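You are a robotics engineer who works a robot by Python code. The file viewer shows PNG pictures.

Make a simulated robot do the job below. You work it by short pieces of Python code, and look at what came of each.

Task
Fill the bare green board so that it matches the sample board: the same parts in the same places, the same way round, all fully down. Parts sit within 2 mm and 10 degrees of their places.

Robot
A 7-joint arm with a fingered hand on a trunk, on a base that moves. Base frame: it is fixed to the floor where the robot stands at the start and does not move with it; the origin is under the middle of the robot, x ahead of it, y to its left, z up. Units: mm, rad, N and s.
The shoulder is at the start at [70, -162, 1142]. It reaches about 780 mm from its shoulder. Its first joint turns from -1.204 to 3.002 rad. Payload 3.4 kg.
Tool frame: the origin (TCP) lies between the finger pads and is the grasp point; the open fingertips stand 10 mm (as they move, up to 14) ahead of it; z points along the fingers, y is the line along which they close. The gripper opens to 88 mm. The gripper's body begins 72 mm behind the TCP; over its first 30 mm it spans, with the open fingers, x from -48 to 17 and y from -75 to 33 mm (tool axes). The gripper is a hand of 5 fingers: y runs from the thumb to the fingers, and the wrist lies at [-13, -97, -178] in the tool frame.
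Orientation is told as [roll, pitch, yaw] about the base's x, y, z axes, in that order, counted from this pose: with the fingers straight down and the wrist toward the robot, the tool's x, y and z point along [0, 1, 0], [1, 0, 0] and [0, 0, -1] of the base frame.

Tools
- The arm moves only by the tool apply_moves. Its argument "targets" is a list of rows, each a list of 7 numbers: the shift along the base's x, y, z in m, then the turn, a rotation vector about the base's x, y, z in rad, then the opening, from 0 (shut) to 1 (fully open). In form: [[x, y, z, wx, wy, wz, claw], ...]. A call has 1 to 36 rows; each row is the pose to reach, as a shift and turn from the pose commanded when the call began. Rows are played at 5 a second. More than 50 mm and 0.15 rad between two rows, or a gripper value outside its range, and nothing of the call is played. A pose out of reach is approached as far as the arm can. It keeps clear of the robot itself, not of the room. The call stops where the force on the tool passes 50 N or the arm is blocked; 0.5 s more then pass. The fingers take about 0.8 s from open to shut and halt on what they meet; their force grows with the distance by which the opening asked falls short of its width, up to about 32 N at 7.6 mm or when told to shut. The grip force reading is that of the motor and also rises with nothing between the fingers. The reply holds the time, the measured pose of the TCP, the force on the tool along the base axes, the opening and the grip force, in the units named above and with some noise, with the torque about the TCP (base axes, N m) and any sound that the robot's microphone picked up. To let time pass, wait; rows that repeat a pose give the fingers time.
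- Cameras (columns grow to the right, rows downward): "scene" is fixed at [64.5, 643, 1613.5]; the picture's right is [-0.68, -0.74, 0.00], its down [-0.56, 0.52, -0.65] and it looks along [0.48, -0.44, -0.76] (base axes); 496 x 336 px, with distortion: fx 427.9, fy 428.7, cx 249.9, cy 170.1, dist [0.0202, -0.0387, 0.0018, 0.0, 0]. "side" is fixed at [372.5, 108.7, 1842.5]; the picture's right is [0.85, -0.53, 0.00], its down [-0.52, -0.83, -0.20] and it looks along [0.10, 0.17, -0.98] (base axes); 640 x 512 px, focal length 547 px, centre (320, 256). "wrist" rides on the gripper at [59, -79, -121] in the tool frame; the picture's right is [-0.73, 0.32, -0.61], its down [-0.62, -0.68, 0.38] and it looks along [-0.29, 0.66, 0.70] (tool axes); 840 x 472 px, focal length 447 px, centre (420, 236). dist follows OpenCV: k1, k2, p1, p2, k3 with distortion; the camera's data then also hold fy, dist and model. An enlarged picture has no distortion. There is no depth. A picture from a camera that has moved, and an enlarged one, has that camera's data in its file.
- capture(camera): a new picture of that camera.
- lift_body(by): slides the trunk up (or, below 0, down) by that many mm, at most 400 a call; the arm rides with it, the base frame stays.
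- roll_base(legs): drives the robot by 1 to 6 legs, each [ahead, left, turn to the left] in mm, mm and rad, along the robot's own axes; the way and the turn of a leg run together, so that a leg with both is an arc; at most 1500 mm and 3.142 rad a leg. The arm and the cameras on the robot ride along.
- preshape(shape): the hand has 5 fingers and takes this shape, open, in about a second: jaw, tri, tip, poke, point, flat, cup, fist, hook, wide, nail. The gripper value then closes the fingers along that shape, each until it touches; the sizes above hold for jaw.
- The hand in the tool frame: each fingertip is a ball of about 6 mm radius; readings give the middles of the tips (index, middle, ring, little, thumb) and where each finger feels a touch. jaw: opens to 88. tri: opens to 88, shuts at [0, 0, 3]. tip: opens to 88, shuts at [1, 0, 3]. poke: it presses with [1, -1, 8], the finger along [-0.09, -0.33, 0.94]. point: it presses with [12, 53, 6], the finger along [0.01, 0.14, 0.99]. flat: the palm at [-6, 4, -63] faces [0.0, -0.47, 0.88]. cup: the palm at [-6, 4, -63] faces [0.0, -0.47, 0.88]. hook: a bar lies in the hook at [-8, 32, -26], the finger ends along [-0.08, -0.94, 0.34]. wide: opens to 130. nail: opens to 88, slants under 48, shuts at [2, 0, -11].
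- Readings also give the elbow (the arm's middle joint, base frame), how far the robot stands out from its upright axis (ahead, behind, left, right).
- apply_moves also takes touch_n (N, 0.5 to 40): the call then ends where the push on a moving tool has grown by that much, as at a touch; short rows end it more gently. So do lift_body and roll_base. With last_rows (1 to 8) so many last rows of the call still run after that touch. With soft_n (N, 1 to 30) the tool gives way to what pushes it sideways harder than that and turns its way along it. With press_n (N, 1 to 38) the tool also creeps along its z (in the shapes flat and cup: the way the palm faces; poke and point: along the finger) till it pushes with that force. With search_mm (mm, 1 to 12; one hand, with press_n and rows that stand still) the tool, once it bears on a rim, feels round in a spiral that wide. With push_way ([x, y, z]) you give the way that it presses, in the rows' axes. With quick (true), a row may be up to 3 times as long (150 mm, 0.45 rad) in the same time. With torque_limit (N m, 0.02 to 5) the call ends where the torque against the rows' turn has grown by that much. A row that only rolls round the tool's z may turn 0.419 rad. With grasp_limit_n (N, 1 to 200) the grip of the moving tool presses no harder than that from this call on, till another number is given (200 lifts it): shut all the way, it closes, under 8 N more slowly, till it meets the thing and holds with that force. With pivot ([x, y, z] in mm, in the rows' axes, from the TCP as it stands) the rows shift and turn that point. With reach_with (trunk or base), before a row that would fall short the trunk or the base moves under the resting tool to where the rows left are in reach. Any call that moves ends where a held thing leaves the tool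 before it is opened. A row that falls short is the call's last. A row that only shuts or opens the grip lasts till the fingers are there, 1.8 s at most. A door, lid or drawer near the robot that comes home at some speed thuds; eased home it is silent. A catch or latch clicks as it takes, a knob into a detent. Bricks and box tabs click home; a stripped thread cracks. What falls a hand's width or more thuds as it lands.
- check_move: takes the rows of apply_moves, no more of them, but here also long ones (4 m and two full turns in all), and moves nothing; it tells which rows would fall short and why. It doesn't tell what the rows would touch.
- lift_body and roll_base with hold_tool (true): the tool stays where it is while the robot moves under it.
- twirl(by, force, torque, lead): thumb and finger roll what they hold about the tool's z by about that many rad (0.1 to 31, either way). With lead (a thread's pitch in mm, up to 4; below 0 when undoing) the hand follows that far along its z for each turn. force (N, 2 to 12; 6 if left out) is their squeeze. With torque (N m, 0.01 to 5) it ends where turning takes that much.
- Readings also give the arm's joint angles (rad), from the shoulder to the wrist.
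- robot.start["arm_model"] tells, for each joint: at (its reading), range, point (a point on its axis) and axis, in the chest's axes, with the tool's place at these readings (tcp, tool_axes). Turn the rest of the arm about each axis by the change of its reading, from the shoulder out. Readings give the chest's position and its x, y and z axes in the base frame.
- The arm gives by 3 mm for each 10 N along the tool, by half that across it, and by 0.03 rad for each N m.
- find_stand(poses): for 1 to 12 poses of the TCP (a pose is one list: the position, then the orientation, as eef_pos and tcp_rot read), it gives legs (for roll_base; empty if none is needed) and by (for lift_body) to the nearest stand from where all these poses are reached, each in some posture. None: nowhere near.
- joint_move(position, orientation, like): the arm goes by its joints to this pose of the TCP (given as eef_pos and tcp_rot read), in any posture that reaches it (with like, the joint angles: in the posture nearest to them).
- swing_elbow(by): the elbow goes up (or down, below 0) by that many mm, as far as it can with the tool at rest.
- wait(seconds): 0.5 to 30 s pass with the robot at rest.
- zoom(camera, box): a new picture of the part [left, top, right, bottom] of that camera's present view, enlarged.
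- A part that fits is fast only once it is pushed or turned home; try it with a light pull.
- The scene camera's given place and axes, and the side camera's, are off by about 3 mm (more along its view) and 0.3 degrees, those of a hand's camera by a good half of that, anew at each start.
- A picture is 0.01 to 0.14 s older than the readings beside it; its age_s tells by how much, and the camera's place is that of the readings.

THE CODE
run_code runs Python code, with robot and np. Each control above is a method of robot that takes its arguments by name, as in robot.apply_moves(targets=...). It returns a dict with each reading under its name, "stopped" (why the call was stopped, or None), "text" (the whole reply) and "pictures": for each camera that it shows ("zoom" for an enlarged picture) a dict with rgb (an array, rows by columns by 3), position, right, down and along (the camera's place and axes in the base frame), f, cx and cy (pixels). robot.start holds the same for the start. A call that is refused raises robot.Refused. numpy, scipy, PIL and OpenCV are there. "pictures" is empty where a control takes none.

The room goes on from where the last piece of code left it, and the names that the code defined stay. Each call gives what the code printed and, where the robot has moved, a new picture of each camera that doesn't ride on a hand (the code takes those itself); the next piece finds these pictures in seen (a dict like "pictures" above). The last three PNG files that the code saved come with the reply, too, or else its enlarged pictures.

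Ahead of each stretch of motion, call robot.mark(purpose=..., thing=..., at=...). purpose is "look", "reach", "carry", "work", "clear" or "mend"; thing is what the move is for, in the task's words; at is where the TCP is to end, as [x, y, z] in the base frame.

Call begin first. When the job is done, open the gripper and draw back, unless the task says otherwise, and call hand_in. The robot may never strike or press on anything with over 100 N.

Request:
begin()

```text
The code runs in /workdir/runs/start0.
time_s: 0.0
eef_pos: [226.9, 153.0, 1133.2]
tcp_rot: [0.002, 0.0, -0.002]
ft_force: [-0.3, 0.3, 0.1]
moment: [0.02, 0.02, -0.02]
opening: 87.6
grasp_force: 0.1
shape: jaw
fingertips: [[5.1, 48.8, 2.4], [-8.9, 49.7, 3.2], [-23.1, 50.0, 0.0], [-36.1, 48.6, -15.8], [-0.4, -50.5, 1.2]]
joint angles: [2.681, -0.141, -1.491, 2.028, 1.993, -1.384, 2.147]
elbow: [203.3, -89.6, 1415.7]
trunk travel left (down, up): [-628.0, 312.0]
robot x, y, heading: [-2.2, 0.6, 0.002]
stands out: [290.0, 261.0, 261.0, 261.0]
chest position: [0.4, -0.9, 1142.0]
chest axes: [[1.0, 0.0, 0.0], [0.0, 1.0, 0.0003], [0.0, -0.0003, 1.0]]
at 0 s; pictures: scene, side
```

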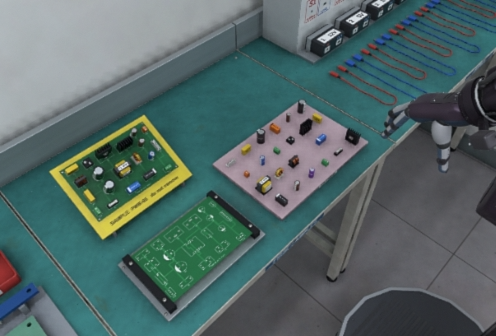

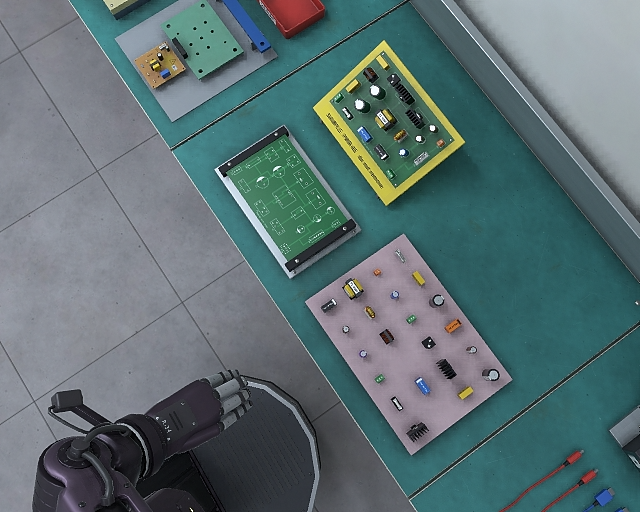

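```python
import cv2, os
from PIL import Image
print(robot.start.keys())
print(robot.start['arm_model'])
for k,v in robot.start['pictures'].items():
    print(k,{a:b for a,b in v.items() if a!='rgb'})
def save(p,name,s=1):
    im=Image.fromarray(p['rgb'] if isinstance(p,dict) else p)
    if s!=1: im=im.resize((int(im.width*s),int(im.height*s)),Image.LANCZOS)
    im.save(name)
Z={}
for n,b in dict(sample=[305,35,475,205],bare=[205,120,370,285],mat=[295,230,520,460]).items():
    r=robot.zoom(camera='side',box=b)
    Z[n]=r['pictures']['zoom']
    print({a:b for a,b in Z[n].items() if a!='rgb'},Z[n]['rgb'].shape)
    save(Z[n],n+'.png')
```

```text
dict_keys(['stopped', 'text', 'time_s', 'eef_pos', 'tcp_rot', 'ft_force', 'moment', 'opening', 'grasp_force', 'shape', 'fingertips', 'joint angles', 'elbow', 'trunk travel left (down, up)', 'robot x, y, heading', 'stands out', 'chest position', 'chest axes', 'pictures', 'arm_model'])
{'at': [2.68065, -0.1405, -1.48981, 2.0272, 1.99264, -1.38352, 2.14658], 'range': [[-1.15192, 2.96706], [-0.40143, 2.56563], [-2.56563, 2.56563], [0.03491, 2.51327], [-2.86234, 2.86234], [-1.41372, 1.41372], [-3.00197, 3.00197]], 'point': [[70.0, -94.8, 0.0], [70.0, -161.3, 0.1], [110.8, -148.3, 82.2], [202.2, -89.8, 271.5], [185.5, -5.0, 253.7], [129.6, 141.3, 170.1], [162.7, 141.3, 126.2]], 'axis': [[0.0, -1.0, 0.0003], [0.8957, -0.0001, -0.4447], [0.4404, 0.1403, 0.8868], [-0.8877, -0.08, 0.4535], [-0.3149, 0.824, -0.4711], [0.6699, 0.5445, 0.5047], [0.6019, -0.0004, -0.7985]], 'slides': [False, False, False, False, False, False, False], 'tcp': [226.5, 153.8, -7.7], 'tool_axes': [[0.0003, 1.0, -0.0004], [1.0, -0.0003, 0.0002], [0.0002, -0.0004, -1.0]]}
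scene {'position': array([  64.5,  643. , 1613.5]), 'right': array([-0.6765, -0.7365,  0.    ]), 'down': array([-0.5613,  0.5156, -0.6474]), 'along': array([ 0.4768, -0.4379, -0.7622]), 'f': 427.9, 'cx': 249.9, 'cy': 170.1, 'fy': 428.7, 'dist': array([ 0.0202, -0.0387,  0.0018,  0.    ,  0.    ]), 'model': 'radial', 'age_s': 0.091}
wrist {'position': array([ 146.9,  212.2, 1254.4]), 'right': array([ 0.3218, -0.7272,  0.6063]), 'down': array([-0.6823, -0.622 , -0.3841]), 'along': array([ 0.6564, -0.2901, -0.6964]), 'f': 447.1, 'cx': 420.0, 'cy': 236.0, 'age_s': 0.043}
side {'position': array([ 372.5,  108.7, 1842.5]), 'right': array([ 0.8464, -0.5325,  0.    ]), 'down': array([-0.5221, -0.83  , -0.1961]), 'along': array([ 0.1044,  0.166 , -0.9806]), 'f': 547.1, 'cx': 320.0, 'cy': 256.0, 'age_s': 0.07}
{'position': array([ 372.5,  108.7, 1842.5]), 'right': array([ 0.8464, -0.5325,  0.    ]), 'down': array([-0.5221, -0.83  , -0.1961]), 'along': array([ 0.1044,  0.166 , -0.9806]), 'f': 1647.8, 'cx': 109.2, 'cy': 665.6, 'age_s': 0.07} (512, 640, 3)
{'position': array([ 372.5,  108.7, 1842.5]), 'right': array([ 0.8464, -0.5325,  0.    ]), 'down': array([-0.5221, -0.83  , -0.1961]), 'along': array([ 0.1044,  0.166 , -0.9806]), 'f': 1697.7, 'cx': 420.8, 'cy': 422.0, 'age_s': 0.07} (512, 640, 3)
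{'position': array([ 372.5,  108.7, 1842.5]), 'right': array([ 0.8464, -0.5325,  0.    ]), 'down': array([-0.5221, -0.83  , -0.1961]), 'along': array([ 0.1044,  0.166 , -0.9806]), 'f': 1217.9, 'cx': 125.2, 'cy': 57.9, 'age_s': 0.07} (512, 640, 3)
at 0 s; pictures: sample.png, bare.png, mat.png
```

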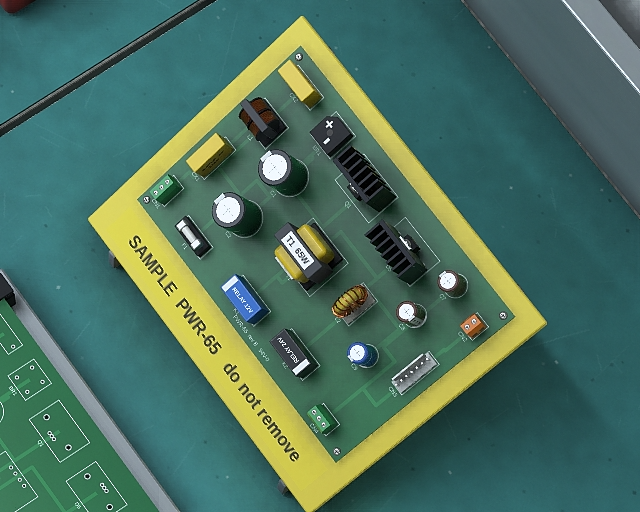

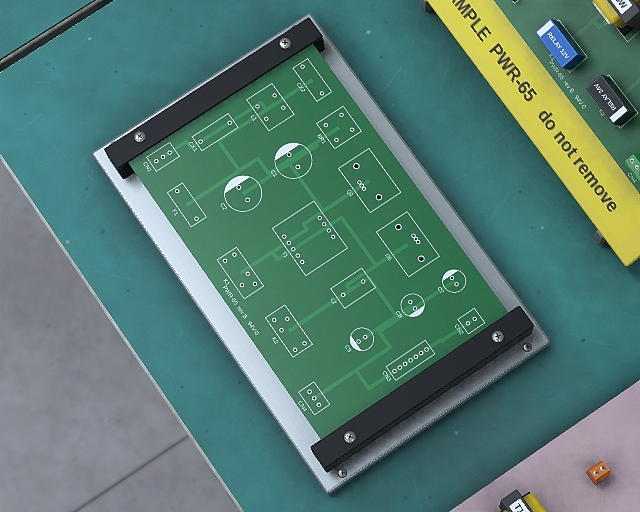

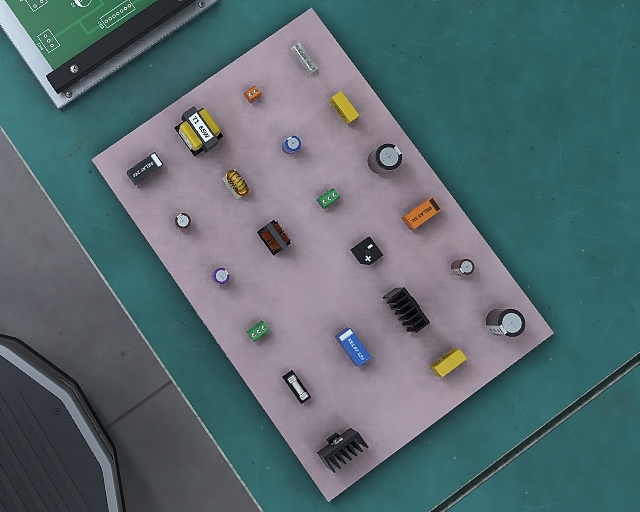

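```python
def zoom(cam,box,name=None,s=1):
    r=robot.zoom(camera=cam,box=box); p=r['pictures']['zoom']
    if name: save(p,name+'.png',s); Z[name]=p
    return p
zoom('side',[330,45,436,130],'s1',1.6)
zoom('side',[350,105,456,190],'s2',1.6)
zoom('scene',[45,110,200,240],'s3',1.6)
```

```text
at 0 s; pictures: s1.png, s2.png, s3.png
```

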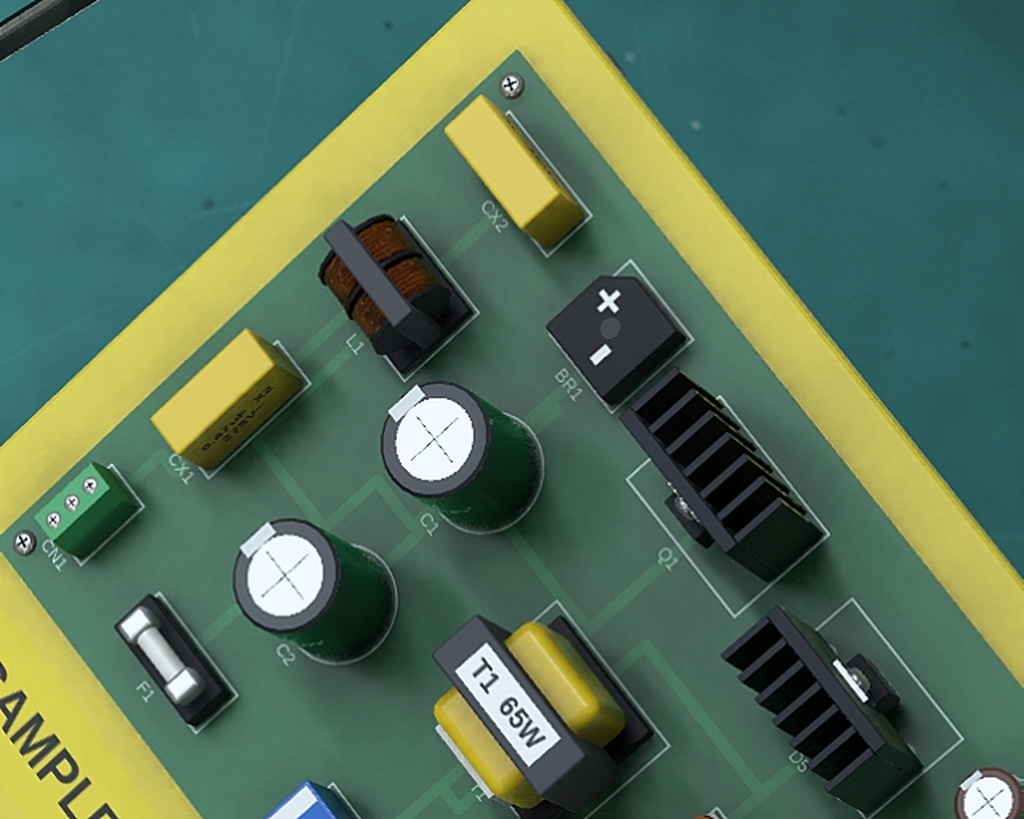

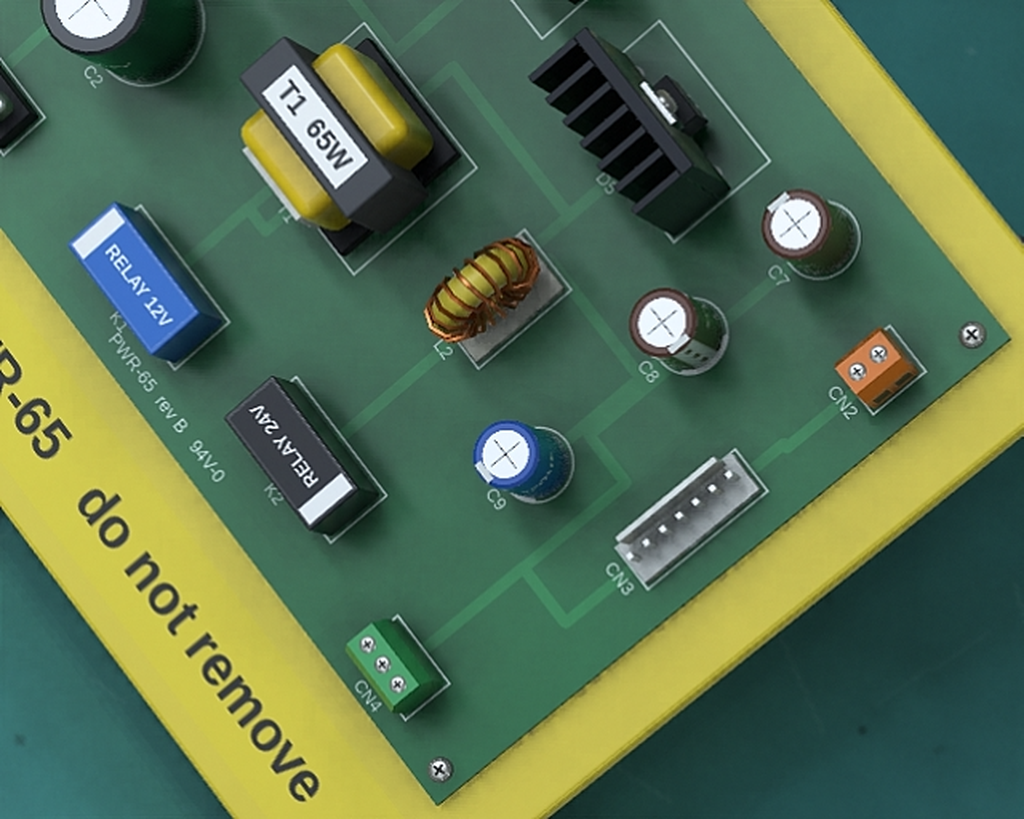

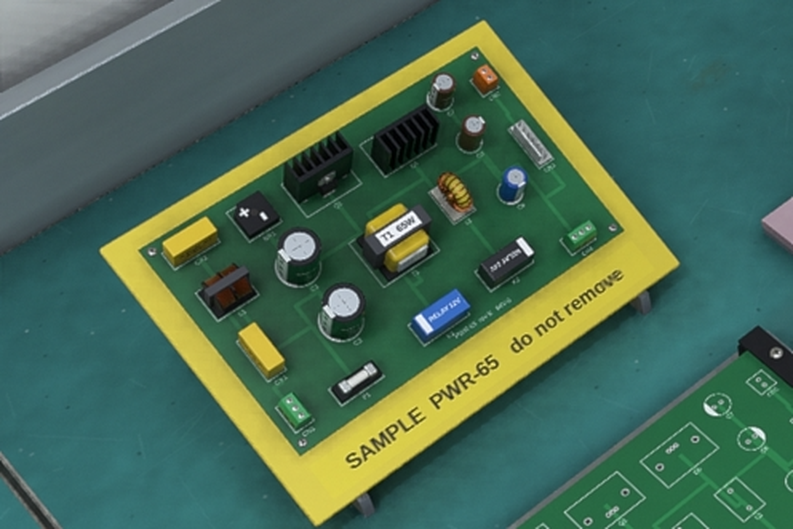

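```python
zoom('side',[222,130,328,215],'b1',1.6)
zoom('side',[250,185,356,270],'b2',1.6)
save(robot.start['pictures']['wrist'],'w0.png')
```

```text
at 0 s; pictures: b1.png, b2.png, w0.png
```

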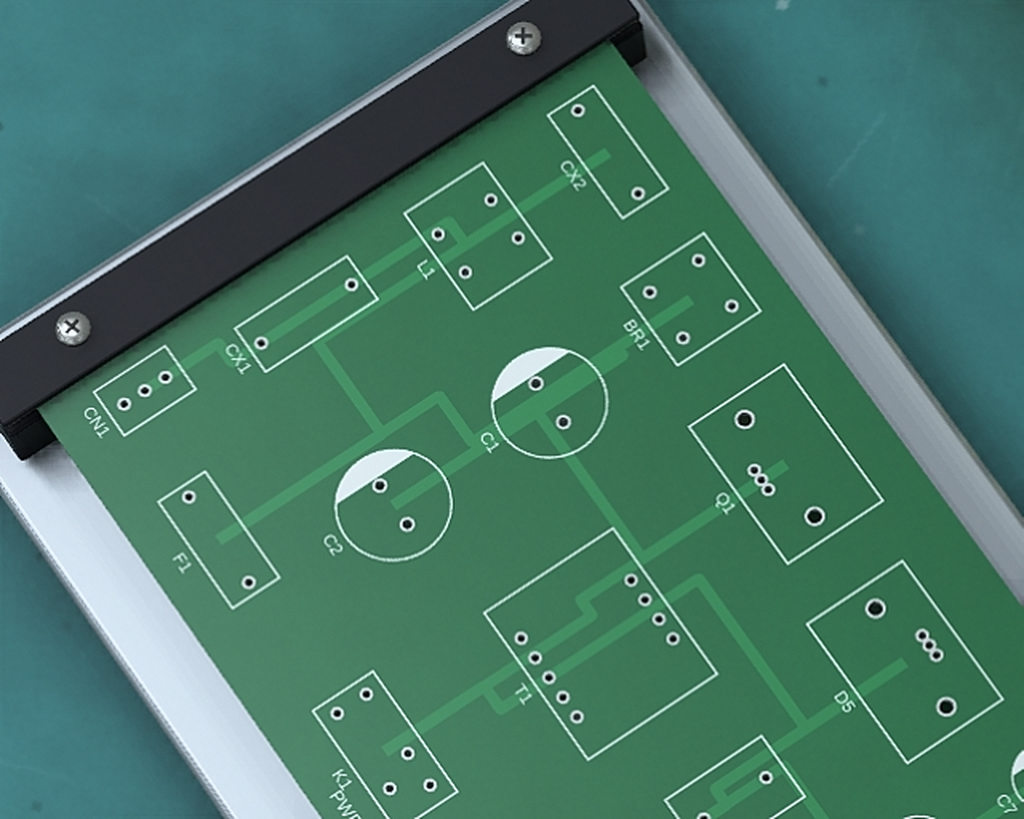

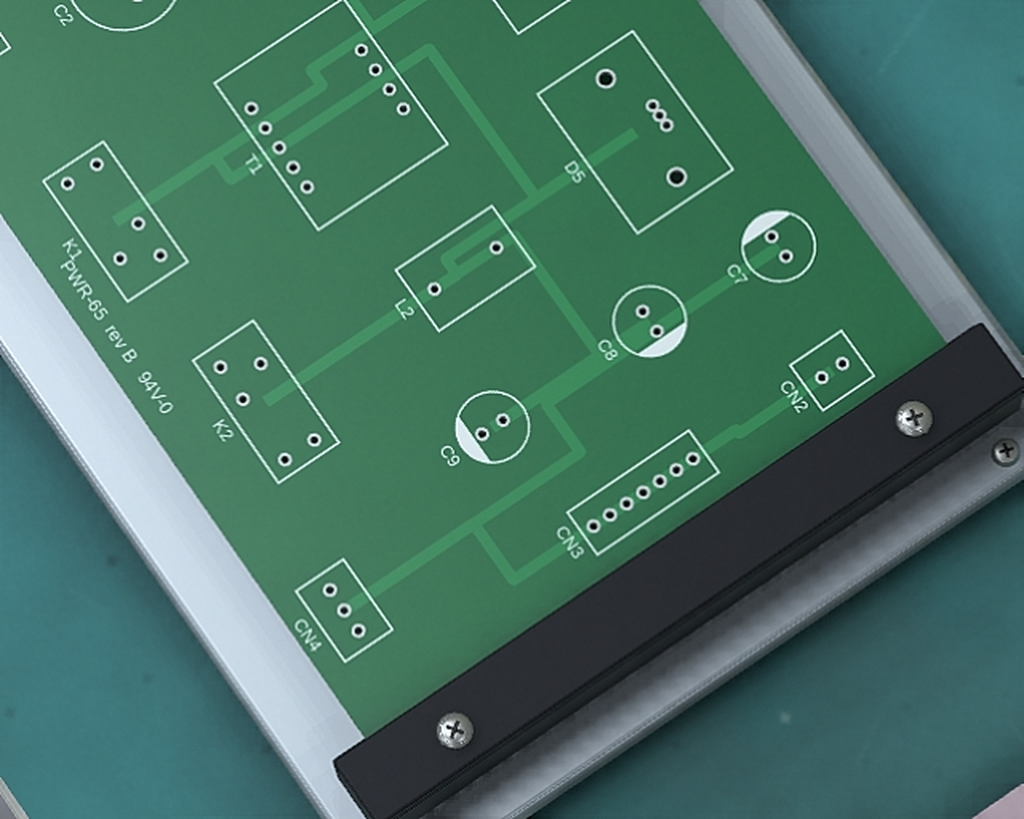

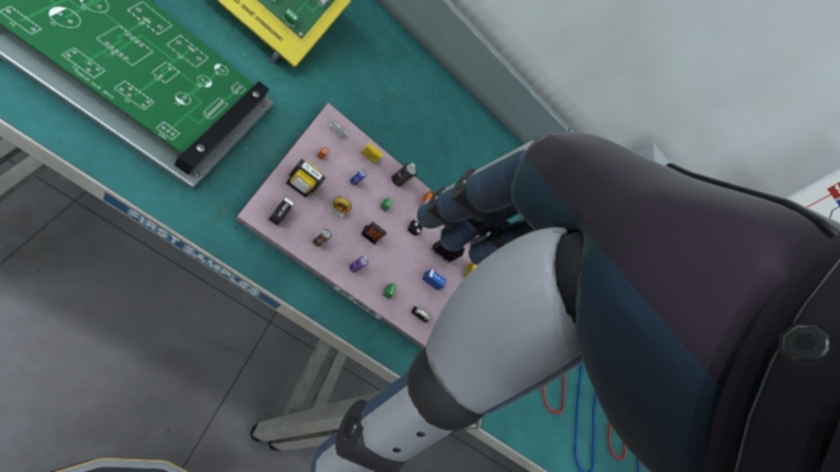

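```python
zoom('side',[312,268,418,353],'m1',1.6)
zoom('side',[368,240,474,325],'m2',1.6)
zoom('side',[400,305,506,390],'m3',1.6)
```

```text
at 0 s; pictures: m1.png, m2.png, m3.png
```

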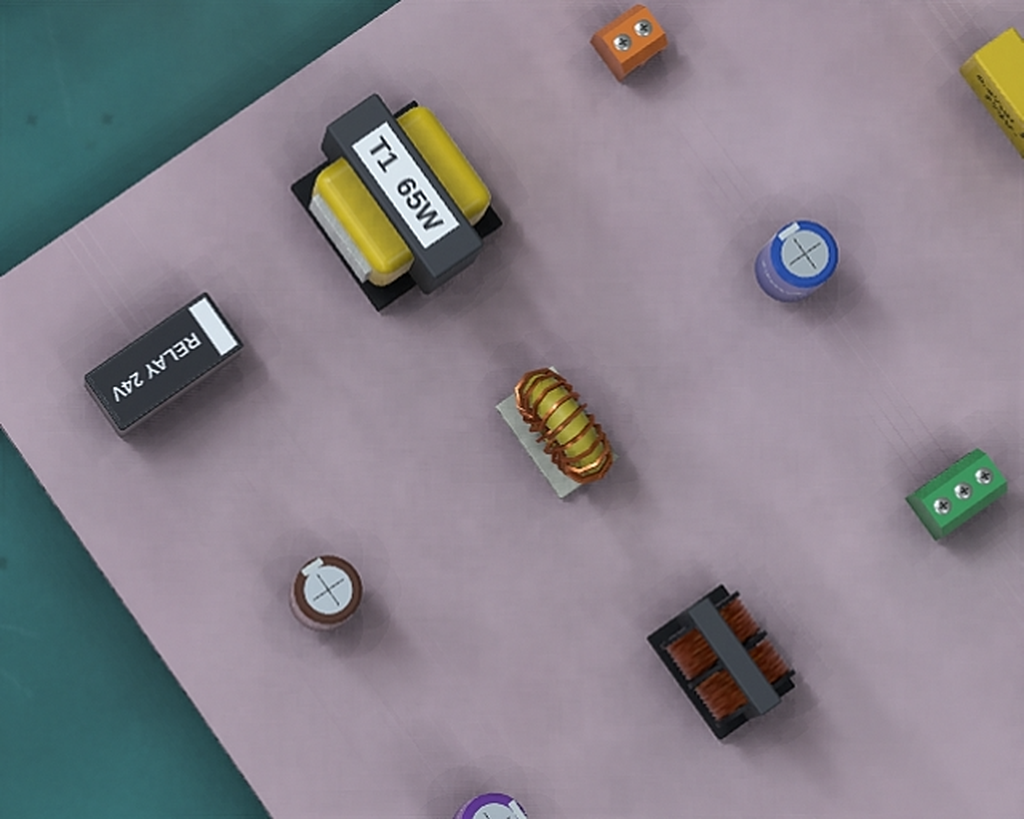

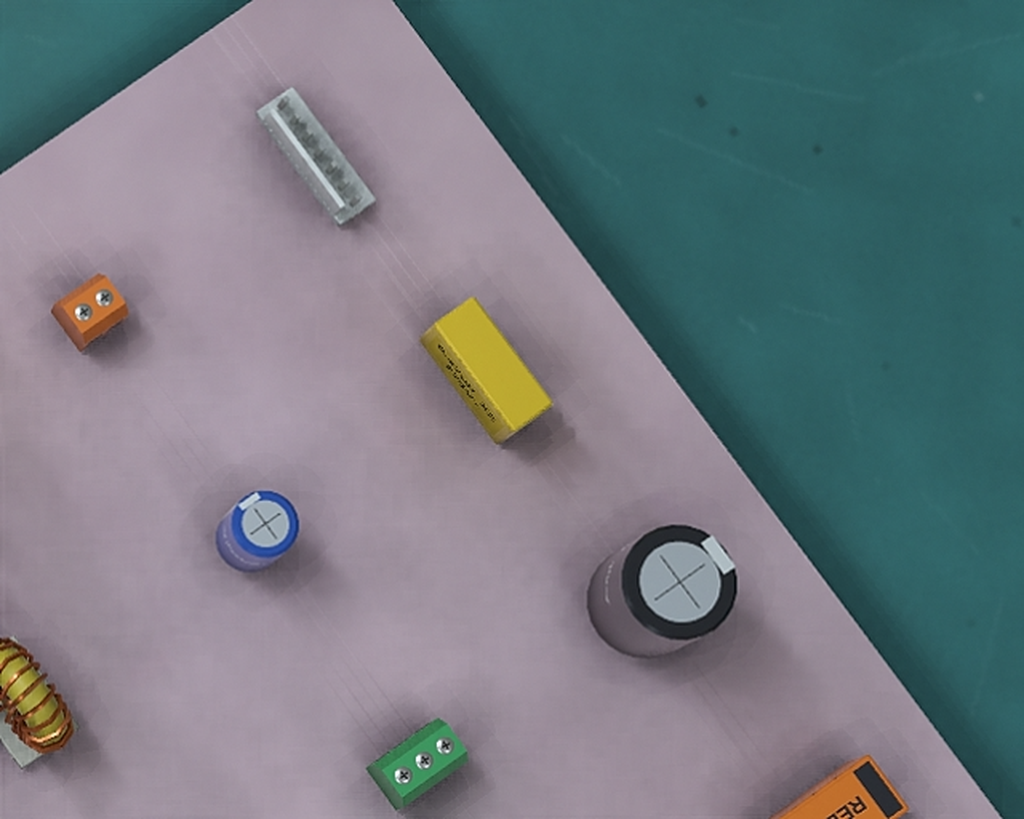

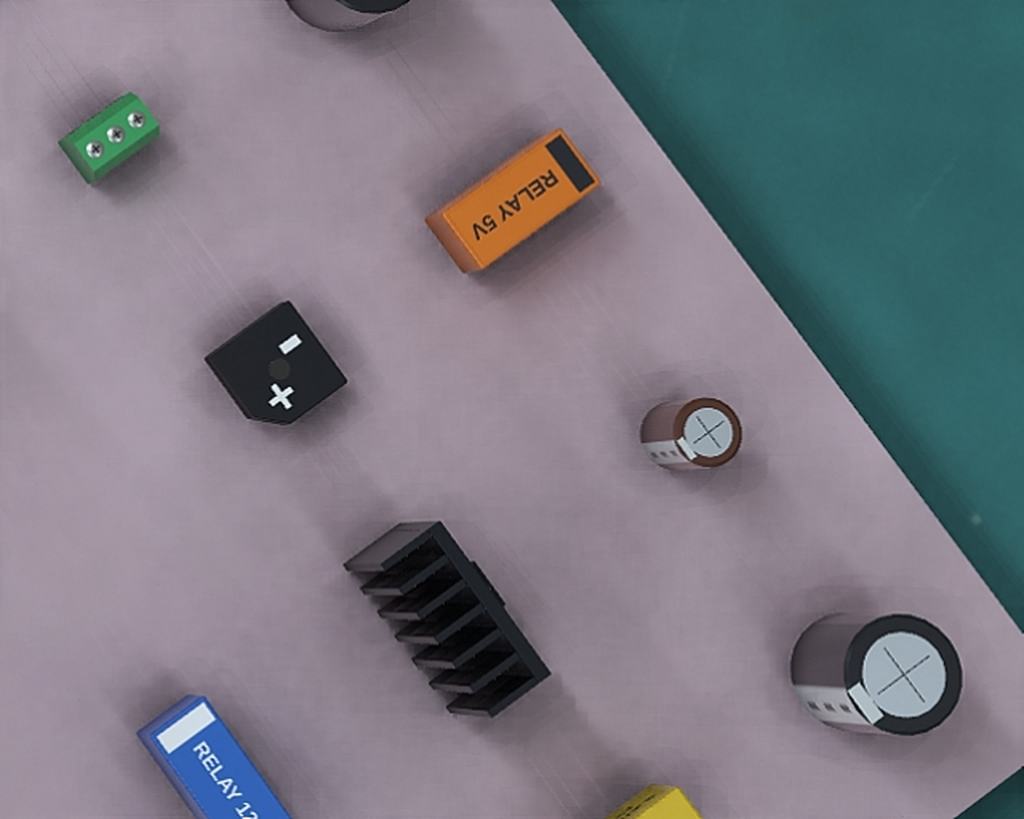

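```python
zoom('side',[350,335,456,420],'m4',1.6)
zoom('side',[385,368,491,453],'m5',1.6)
zoom('scene',[205,95,375,220],'m6',2)
```

```text
at 0 s; pictures: m4.png, m5.png, m6.png
```

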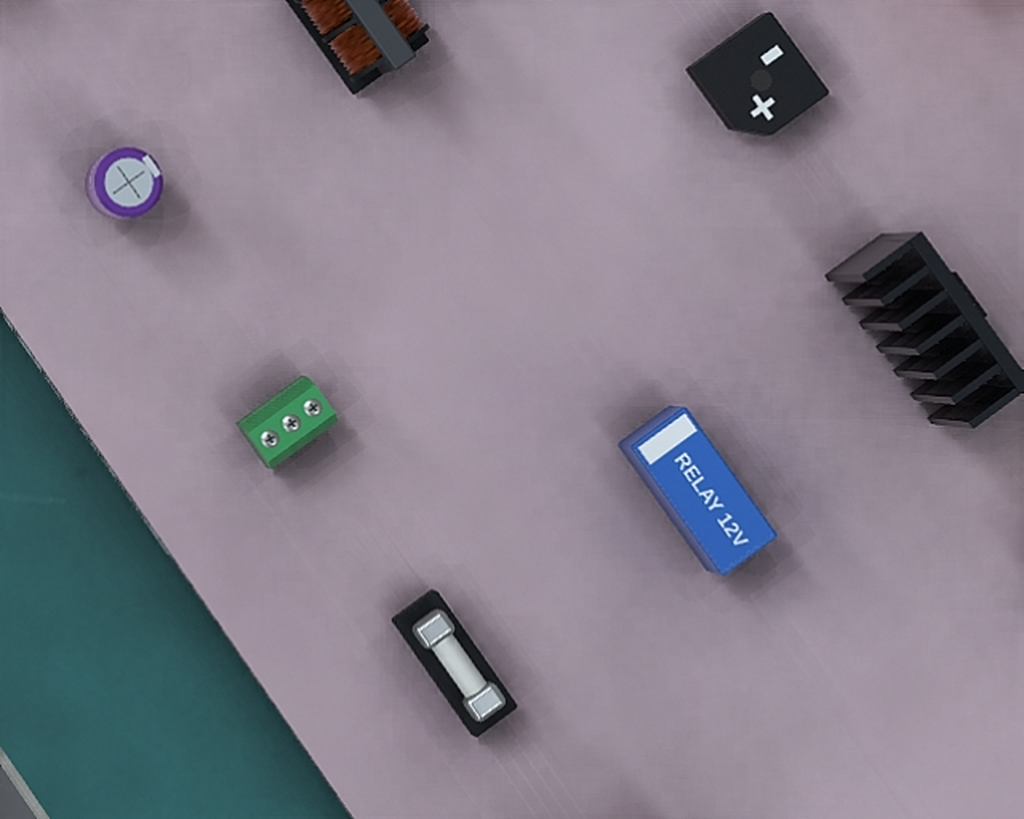

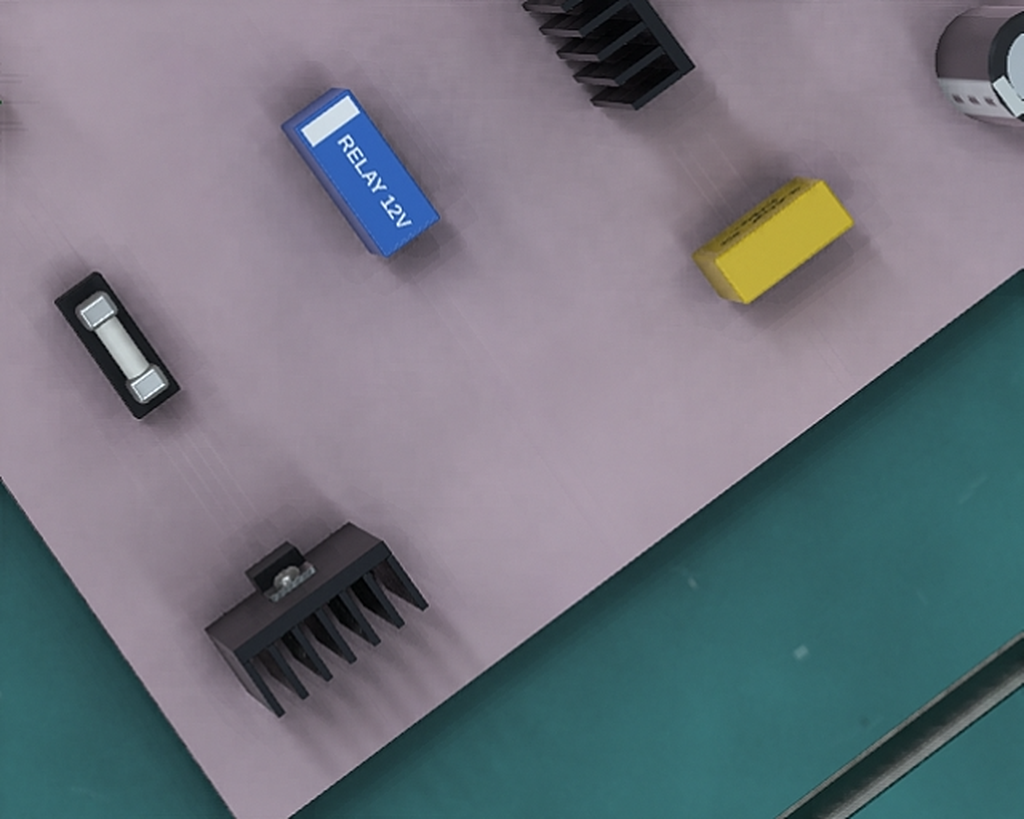

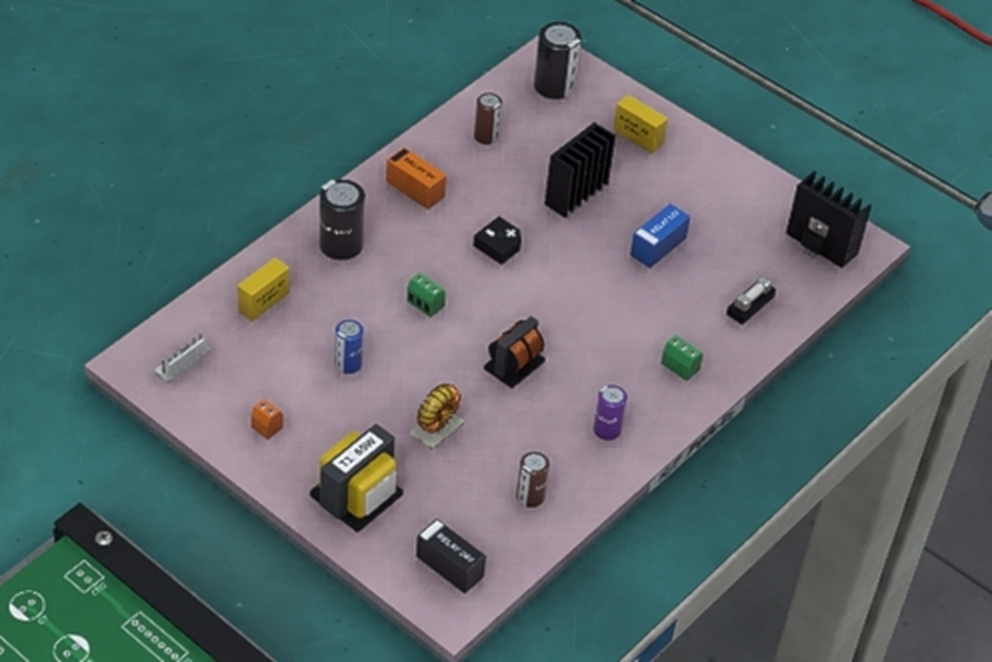

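```python
zoom('scene',[115,235,215,320],'sb1',2)
zoom('scene',[170,185,270,270],'sb2',2)
zoom('scene',[225,150,315,215],'sm1',2)
for n in ['sb1','sb2','sm1','b1','m1']: print(n,{a:b for a,b in Z[n].items() if a!='rgb'},Z[n]['rgb'].shape)
```

```text
sb1 {'position': array([  64.5,  643. , 1613.5]), 'right': array([-0.6765, -0.7365,  0.    ]), 'down': array([-0.5613,  0.5156, -0.6474]), 'along': array([ 0.4768, -0.4379, -0.7622]), 'f': 1674.9, 'cx': 579.4, 'cy': -252.8, 'age_s': 0.091} (331, 496, 3)
sb2 {'position': array([  64.5,  643. , 1613.5]), 'right': array([-0.6765, -0.7365,  0.    ]), 'down': array([-0.5613,  0.5156, -0.6474]), 'along': array([ 0.4768, -0.4379, -0.7622]), 'f': 1671.6, 'cx': 364.5, 'cy': -58.1, 'age_s': 0.091} (331, 496, 3)
sm1 {'position': array([  64.5,  643. , 1613.5]), 'right': array([-0.6765, -0.7365,  0.    ]), 'down': array([-0.5613,  0.5156, -0.6474]), 'along': array([ 0.4768, -0.4379, -0.7622]), 'f': 2181.0, 'cx': 145.7, 'cy': 102.3, 'age_s': 0.091} (331, 496, 3)
b1 {'position': array([ 372.5,  108.7, 1842.5]), 'right': array([ 0.8464, -0.5325,  0.    ]), 'down': array([-0.5221, -0.83  , -0.1961]), 'along': array([ 0.1044,  0.166 , -0.9806]), 'f': 3295.5, 'cx': 591.1, 'cy': 759.0, 'age_s': 0.07} (512, 640, 3)
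m1 {'position': array([ 372.5,  108.7, 1842.5]), 'right': array([ 0.8464, -0.5325,  0.    ]), 'down': array([-0.5221, -0.83  , -0.1961]), 'along': array([ 0.1044,  0.166 , -0.9806]), 'f': 3295.5, 'cx': 48.9, 'cy': -72.3, 'age_s': 0.07} (512, 640, 3)
at 0 s; pictures: sb1.png, sb2.png, sm1.png
```

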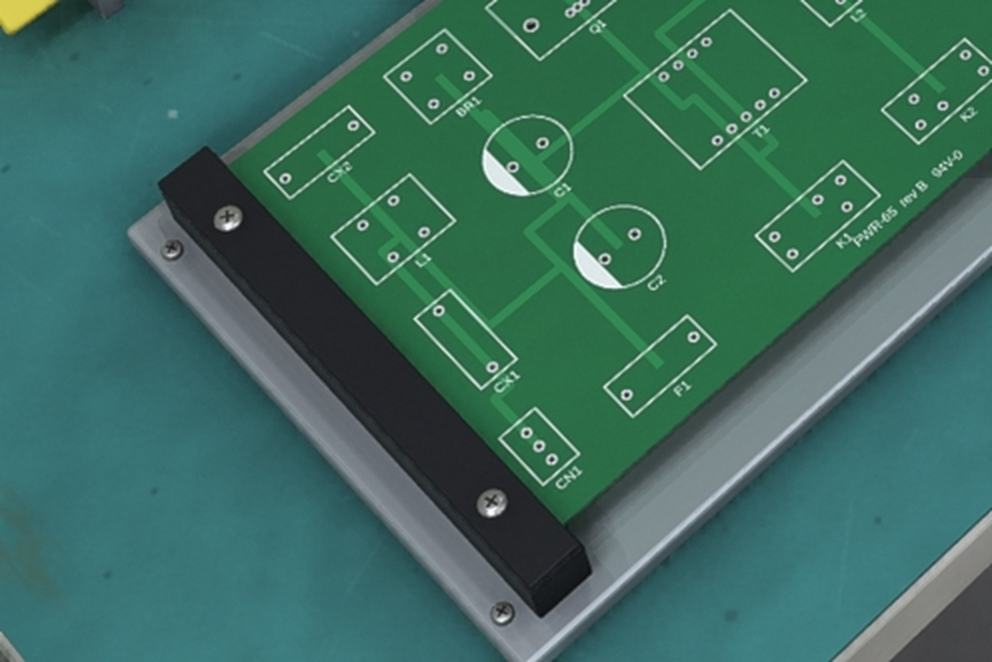

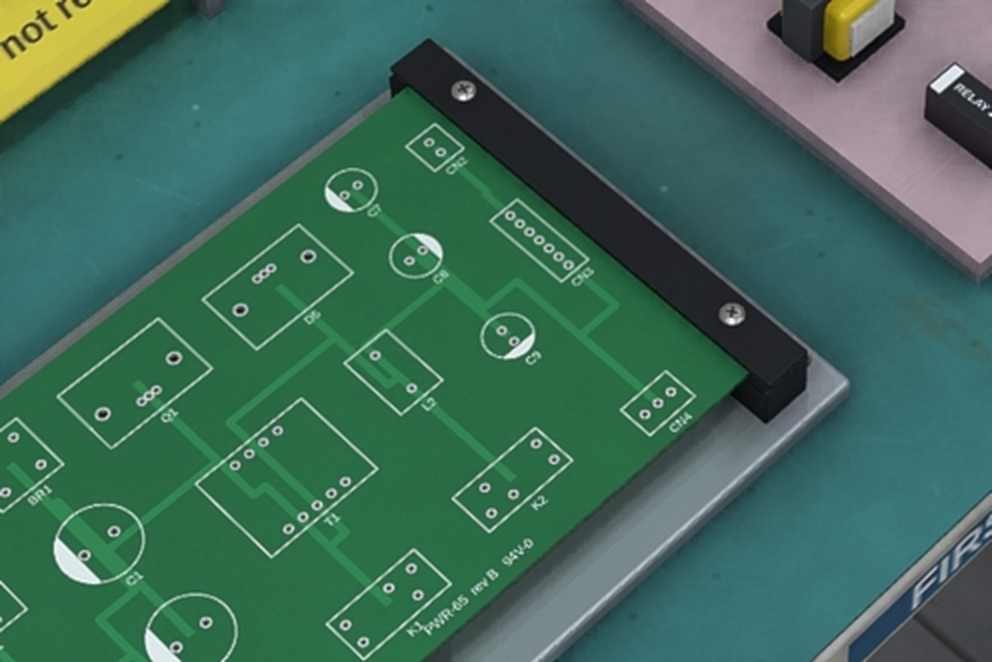

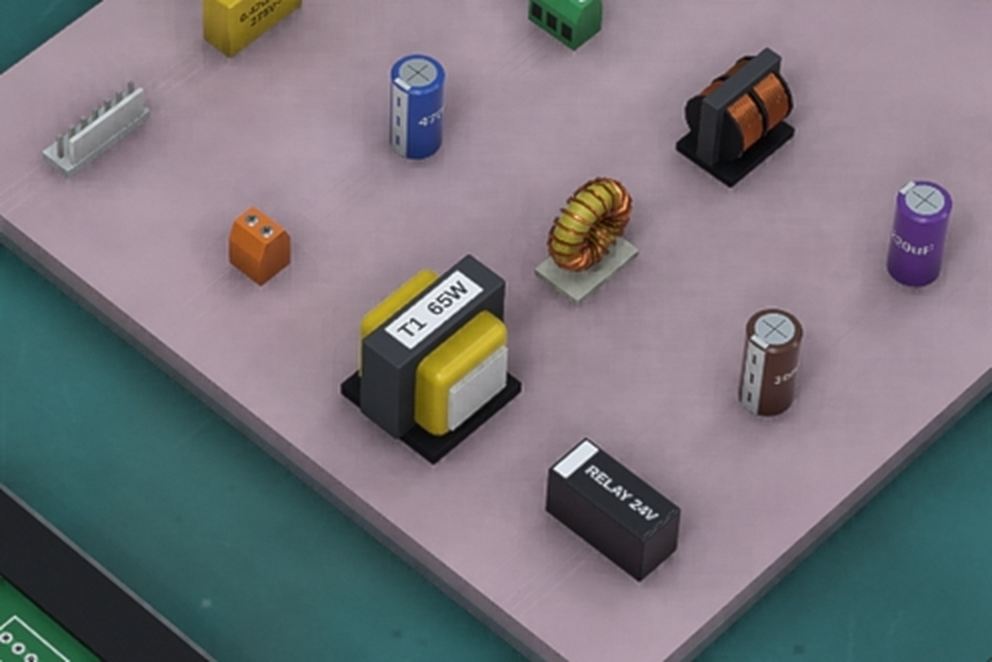

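```python
def camR(c):
    R=np.array([c['right'],c['down'],c['along']],float)
    U,S,Vt=np.linalg.svd(R); return U@Vt
def ray(c,u,v):
    R=camR(c); d=R.T@np.array([(u-c['cx'])/c['f'],(v-c['cy'])/c.get('fy',c['f']),1.]); return np.array(c['position'],float),d/np.linalg.norm(d)
def proj(c,P):
    q=(np.asarray(P,float)-c['position'])@camR(c).T
    return np.stack([c['cx']+c['f']*q[...,0]/q[...,2],c['cy']+c.get('fy',c['f'])*q[...,1]/q[...,2]],-1)
def onz(c,u,v,z):
    o,d=ray(c,u,v); return o+d*(z-o[2])/d[2]
def tri(obs):
    A=np.zeros((3,3));b=np.zeros(3);rs=[]
    for c,u,v in obs:
        o,d=ray(c,u,v);M=np.eye(3)-np.outer(d,d);A+=M;b+=M@o;rs.append((o,M))
    P=np.linalg.solve(A,b); return P,[np.linalg.norm(M@(P-o)) for o,M in rs]
np.set_printoptions(precision=2,suppress=True,linewidth=150)
def O(n,u,v,s): return (Z[n],u/s,v/s)
for nm,a,b in [('CX2a',O('b1',578,110,1.6),O('sb1',286,178,2)),('F1a',O('b1',189,497,1.6),O('sb1',627,395,2)),('CN4c',O('b2',358,631,1.6),O('sb2',671,392,2)),('CN2b',O('b2',842,364,1.6),O('sb2',429,143,2)),
  ('screw',O('b2',455,731,1.6),O('sb2',732,314,2)),
  ('bluecap',O('m1',805,254,1.6),O('sm1',418,72,2)),('brown',O('m1',329,590,1.6),O('sm1',774,328,2)),('T1base',O('m1',292,187,1.6),O('sm1',433,455,2)),('L2base',O('m1',496,407,1.6),O('sm1',577,299,2)),
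  ('matcorner',O('mat',92,159,1),O('m6',456,655,2)),('matc2',O('mat',311,9,1),O('m6',85,366,2)),('matc3',O('mat',331,501,1),O('m6',909,243,2)),
  ('sampleScrew1',O('s1',511,85,1.6),O('s3',152,251,1.6)),('sampleScrew2',O('s1',24,543,1.6),O('s3',302,442,1.6)),('sampleScrew3',O('s2',441,769,1.6),O('s3',612,228,1.6)),('sampleScrew4',O('s2',972,334,1.6),O('s3',475,56,1.6))]:
    print(nm,*tri([a,b]))
```

```text
CX2a [540.75 518.28 822.2 ] [np.float64(0.25130817966493396), np.float64(0.2513081796649104)]
F1a [430.38 488.8  822.5 ] [np.float64(0.2080890969871956), np.float64(0.20808909698728342)]
CN4c [434.19 324.19 823.12] [np.float64(0.6903222393441528), np.float64(0.6903222393442265)]
CN2b [544.67 319.46 822.48] [np.float64(0.8793278247663435), np.float64(0.8793278247663799)]
screw [439.68 296.25 826.76] [np.float64(0.7852903772283588), np.float64(0.7852903772283258)]
bluecap [560.58 144.31 834.84] [np.float64(1.3354298960575726), np.float64(1.3354298960576396)]
brown [448.4  138.97 835.14] [np.float64(1.2575562951231158), np.float64(1.2575562951230135)]
T1base [486.39 209.79 813.41] [np.float64(1.2408416643817899), np.float64(1.240841664381797)]
L2base [496.99 152.23 812.57] [np.float64(1.4012469990410172), np.float64(1.4012469990411165)]
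matcorner [412.   224.4  809.95] [np.float64(0.1714423729026075), np.float64(0.1714423729025919)]
matc2 [644.58 235.27 807.74] [np.float64(1.582775340282715), np.float64(1.5827753402827447)]
matc3 [ 429.9  -111.99  812.15] [np.float64(1.27210946000965), np.float64(1.2721094600096654)]
sampleScrew1 [782.64 536.28 900.28] [np.float64(0.7449169398699653), np.float64(0.7449169398698502)]
sampleScrew2 [667.11 530.61 839.43] [np.float64(0.7606723713174731), np.float64(0.7606723713175113)]
sampleScrew3 [677.54 320.02 839.3 ] [np.float64(1.2362664881020233), np.float64(1.2362664881021737)]
sampleScrew4 [792.61 325.47 900.58] [np.float64(1.1751167811157215), np.float64(1.1751167811160337)]
at 0 s; pictures: none, as the robot has not moved
```

```python
def rect(pics,o,ex,ey,ur,vr,res=5):
    # image: right = ex, up = ey
    us=np.arange(ur[0],ur[1],1/res)+.5/res; vs=np.arange(vr[1],vr[0],-1/res)-.5/res
    U,V=np.meshgrid(us,vs); P=np.asarray(o,float)+U[...,None]*np.asarray(ex,float)+V[...,None]*np.asarray(ey,float)
    out=np.zeros(U.shape+(3,),np.uint8); best=np.full(U.shape,-1e9)
    for c in pics:
        uv=proj(c,P).astype(np.float32)-.5; h,w=c['rgb'].shape[:2]
        im=cv2.remap(c['rgb'],uv[...,0],uv[...,1],cv2.INTER_CUBIC)
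        m=np.minimum(np.minimum(uv[...,0],w-1-uv[...,0]),np.minimum(uv[...,1],h-1-uv[...,1]))
        sc=np.where(m>1,m+c['f'],-1e10); k=sc>best; out[k]=im[k]; best[k]=sc[k]
    return out
def tiles(cam,x0,y0,x1,y1,w=106,h=85):
    L=[]
    nx=int(np.ceil((x1-x0-w)/(w*.7)))+1; ny=int(np.ceil((y1-y0-h)/(h*.7)))+1
    for x in np.linspace(x0,x1-w,nx):
        for y in np.linspace(y0,y1-h,ny):
            L.append(zoom(cam,[int(x),int(y),int(x)+w,int(y)+h]))
    return L
TB=tiles('side',212,120,366,282); TS=tiles('side',320,40,460,200); TM=tiles('side',300,230,515,458)
CB=tiles('scene',115,185,270,322,82,55); CS=tiles('scene',55,115,190,235,82,55); CM=tiles('scene',210,97,372,220,82,55)
save(rect(TB,[0,0,822.5],[0,-1,0],[1,0,0],[-560,-280],[405,575],5),'rb.png')
S1=np.array([782.64,536.28,900.28]);S2=np.array([667.11,530.61,839.43]);S3=np.array([677.54,320.02,839.3]);S4=np.array([792.61,325.47,900.58])
sex=(S3+S4-S1-S2);sex/=np.linalg.norm(sex); sey=(S1+S4-S2-S3); sey-=sex*(sex@sey); sey/=np.linalg.norm(sey); sn=np.cross(sex,sey); so=(S1+S2+S3+S4)/4-1.5*sn
print(sex,sey,sn)
save(rect(TS,so,sex,sey,[-140,140],[-85,85],5),'rs.png')
save(rect(TM,[0,0,830],[0,-1,0],[1,0,0],[-240,120],[400,670],4),'rm.png')
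```

```text
[ 0.05 -1.    0.  ] [0.88 0.04 0.47] [-0.47 -0.02  0.88]
at 0 s; pictures: rb.png, rs.png, rm.png
```

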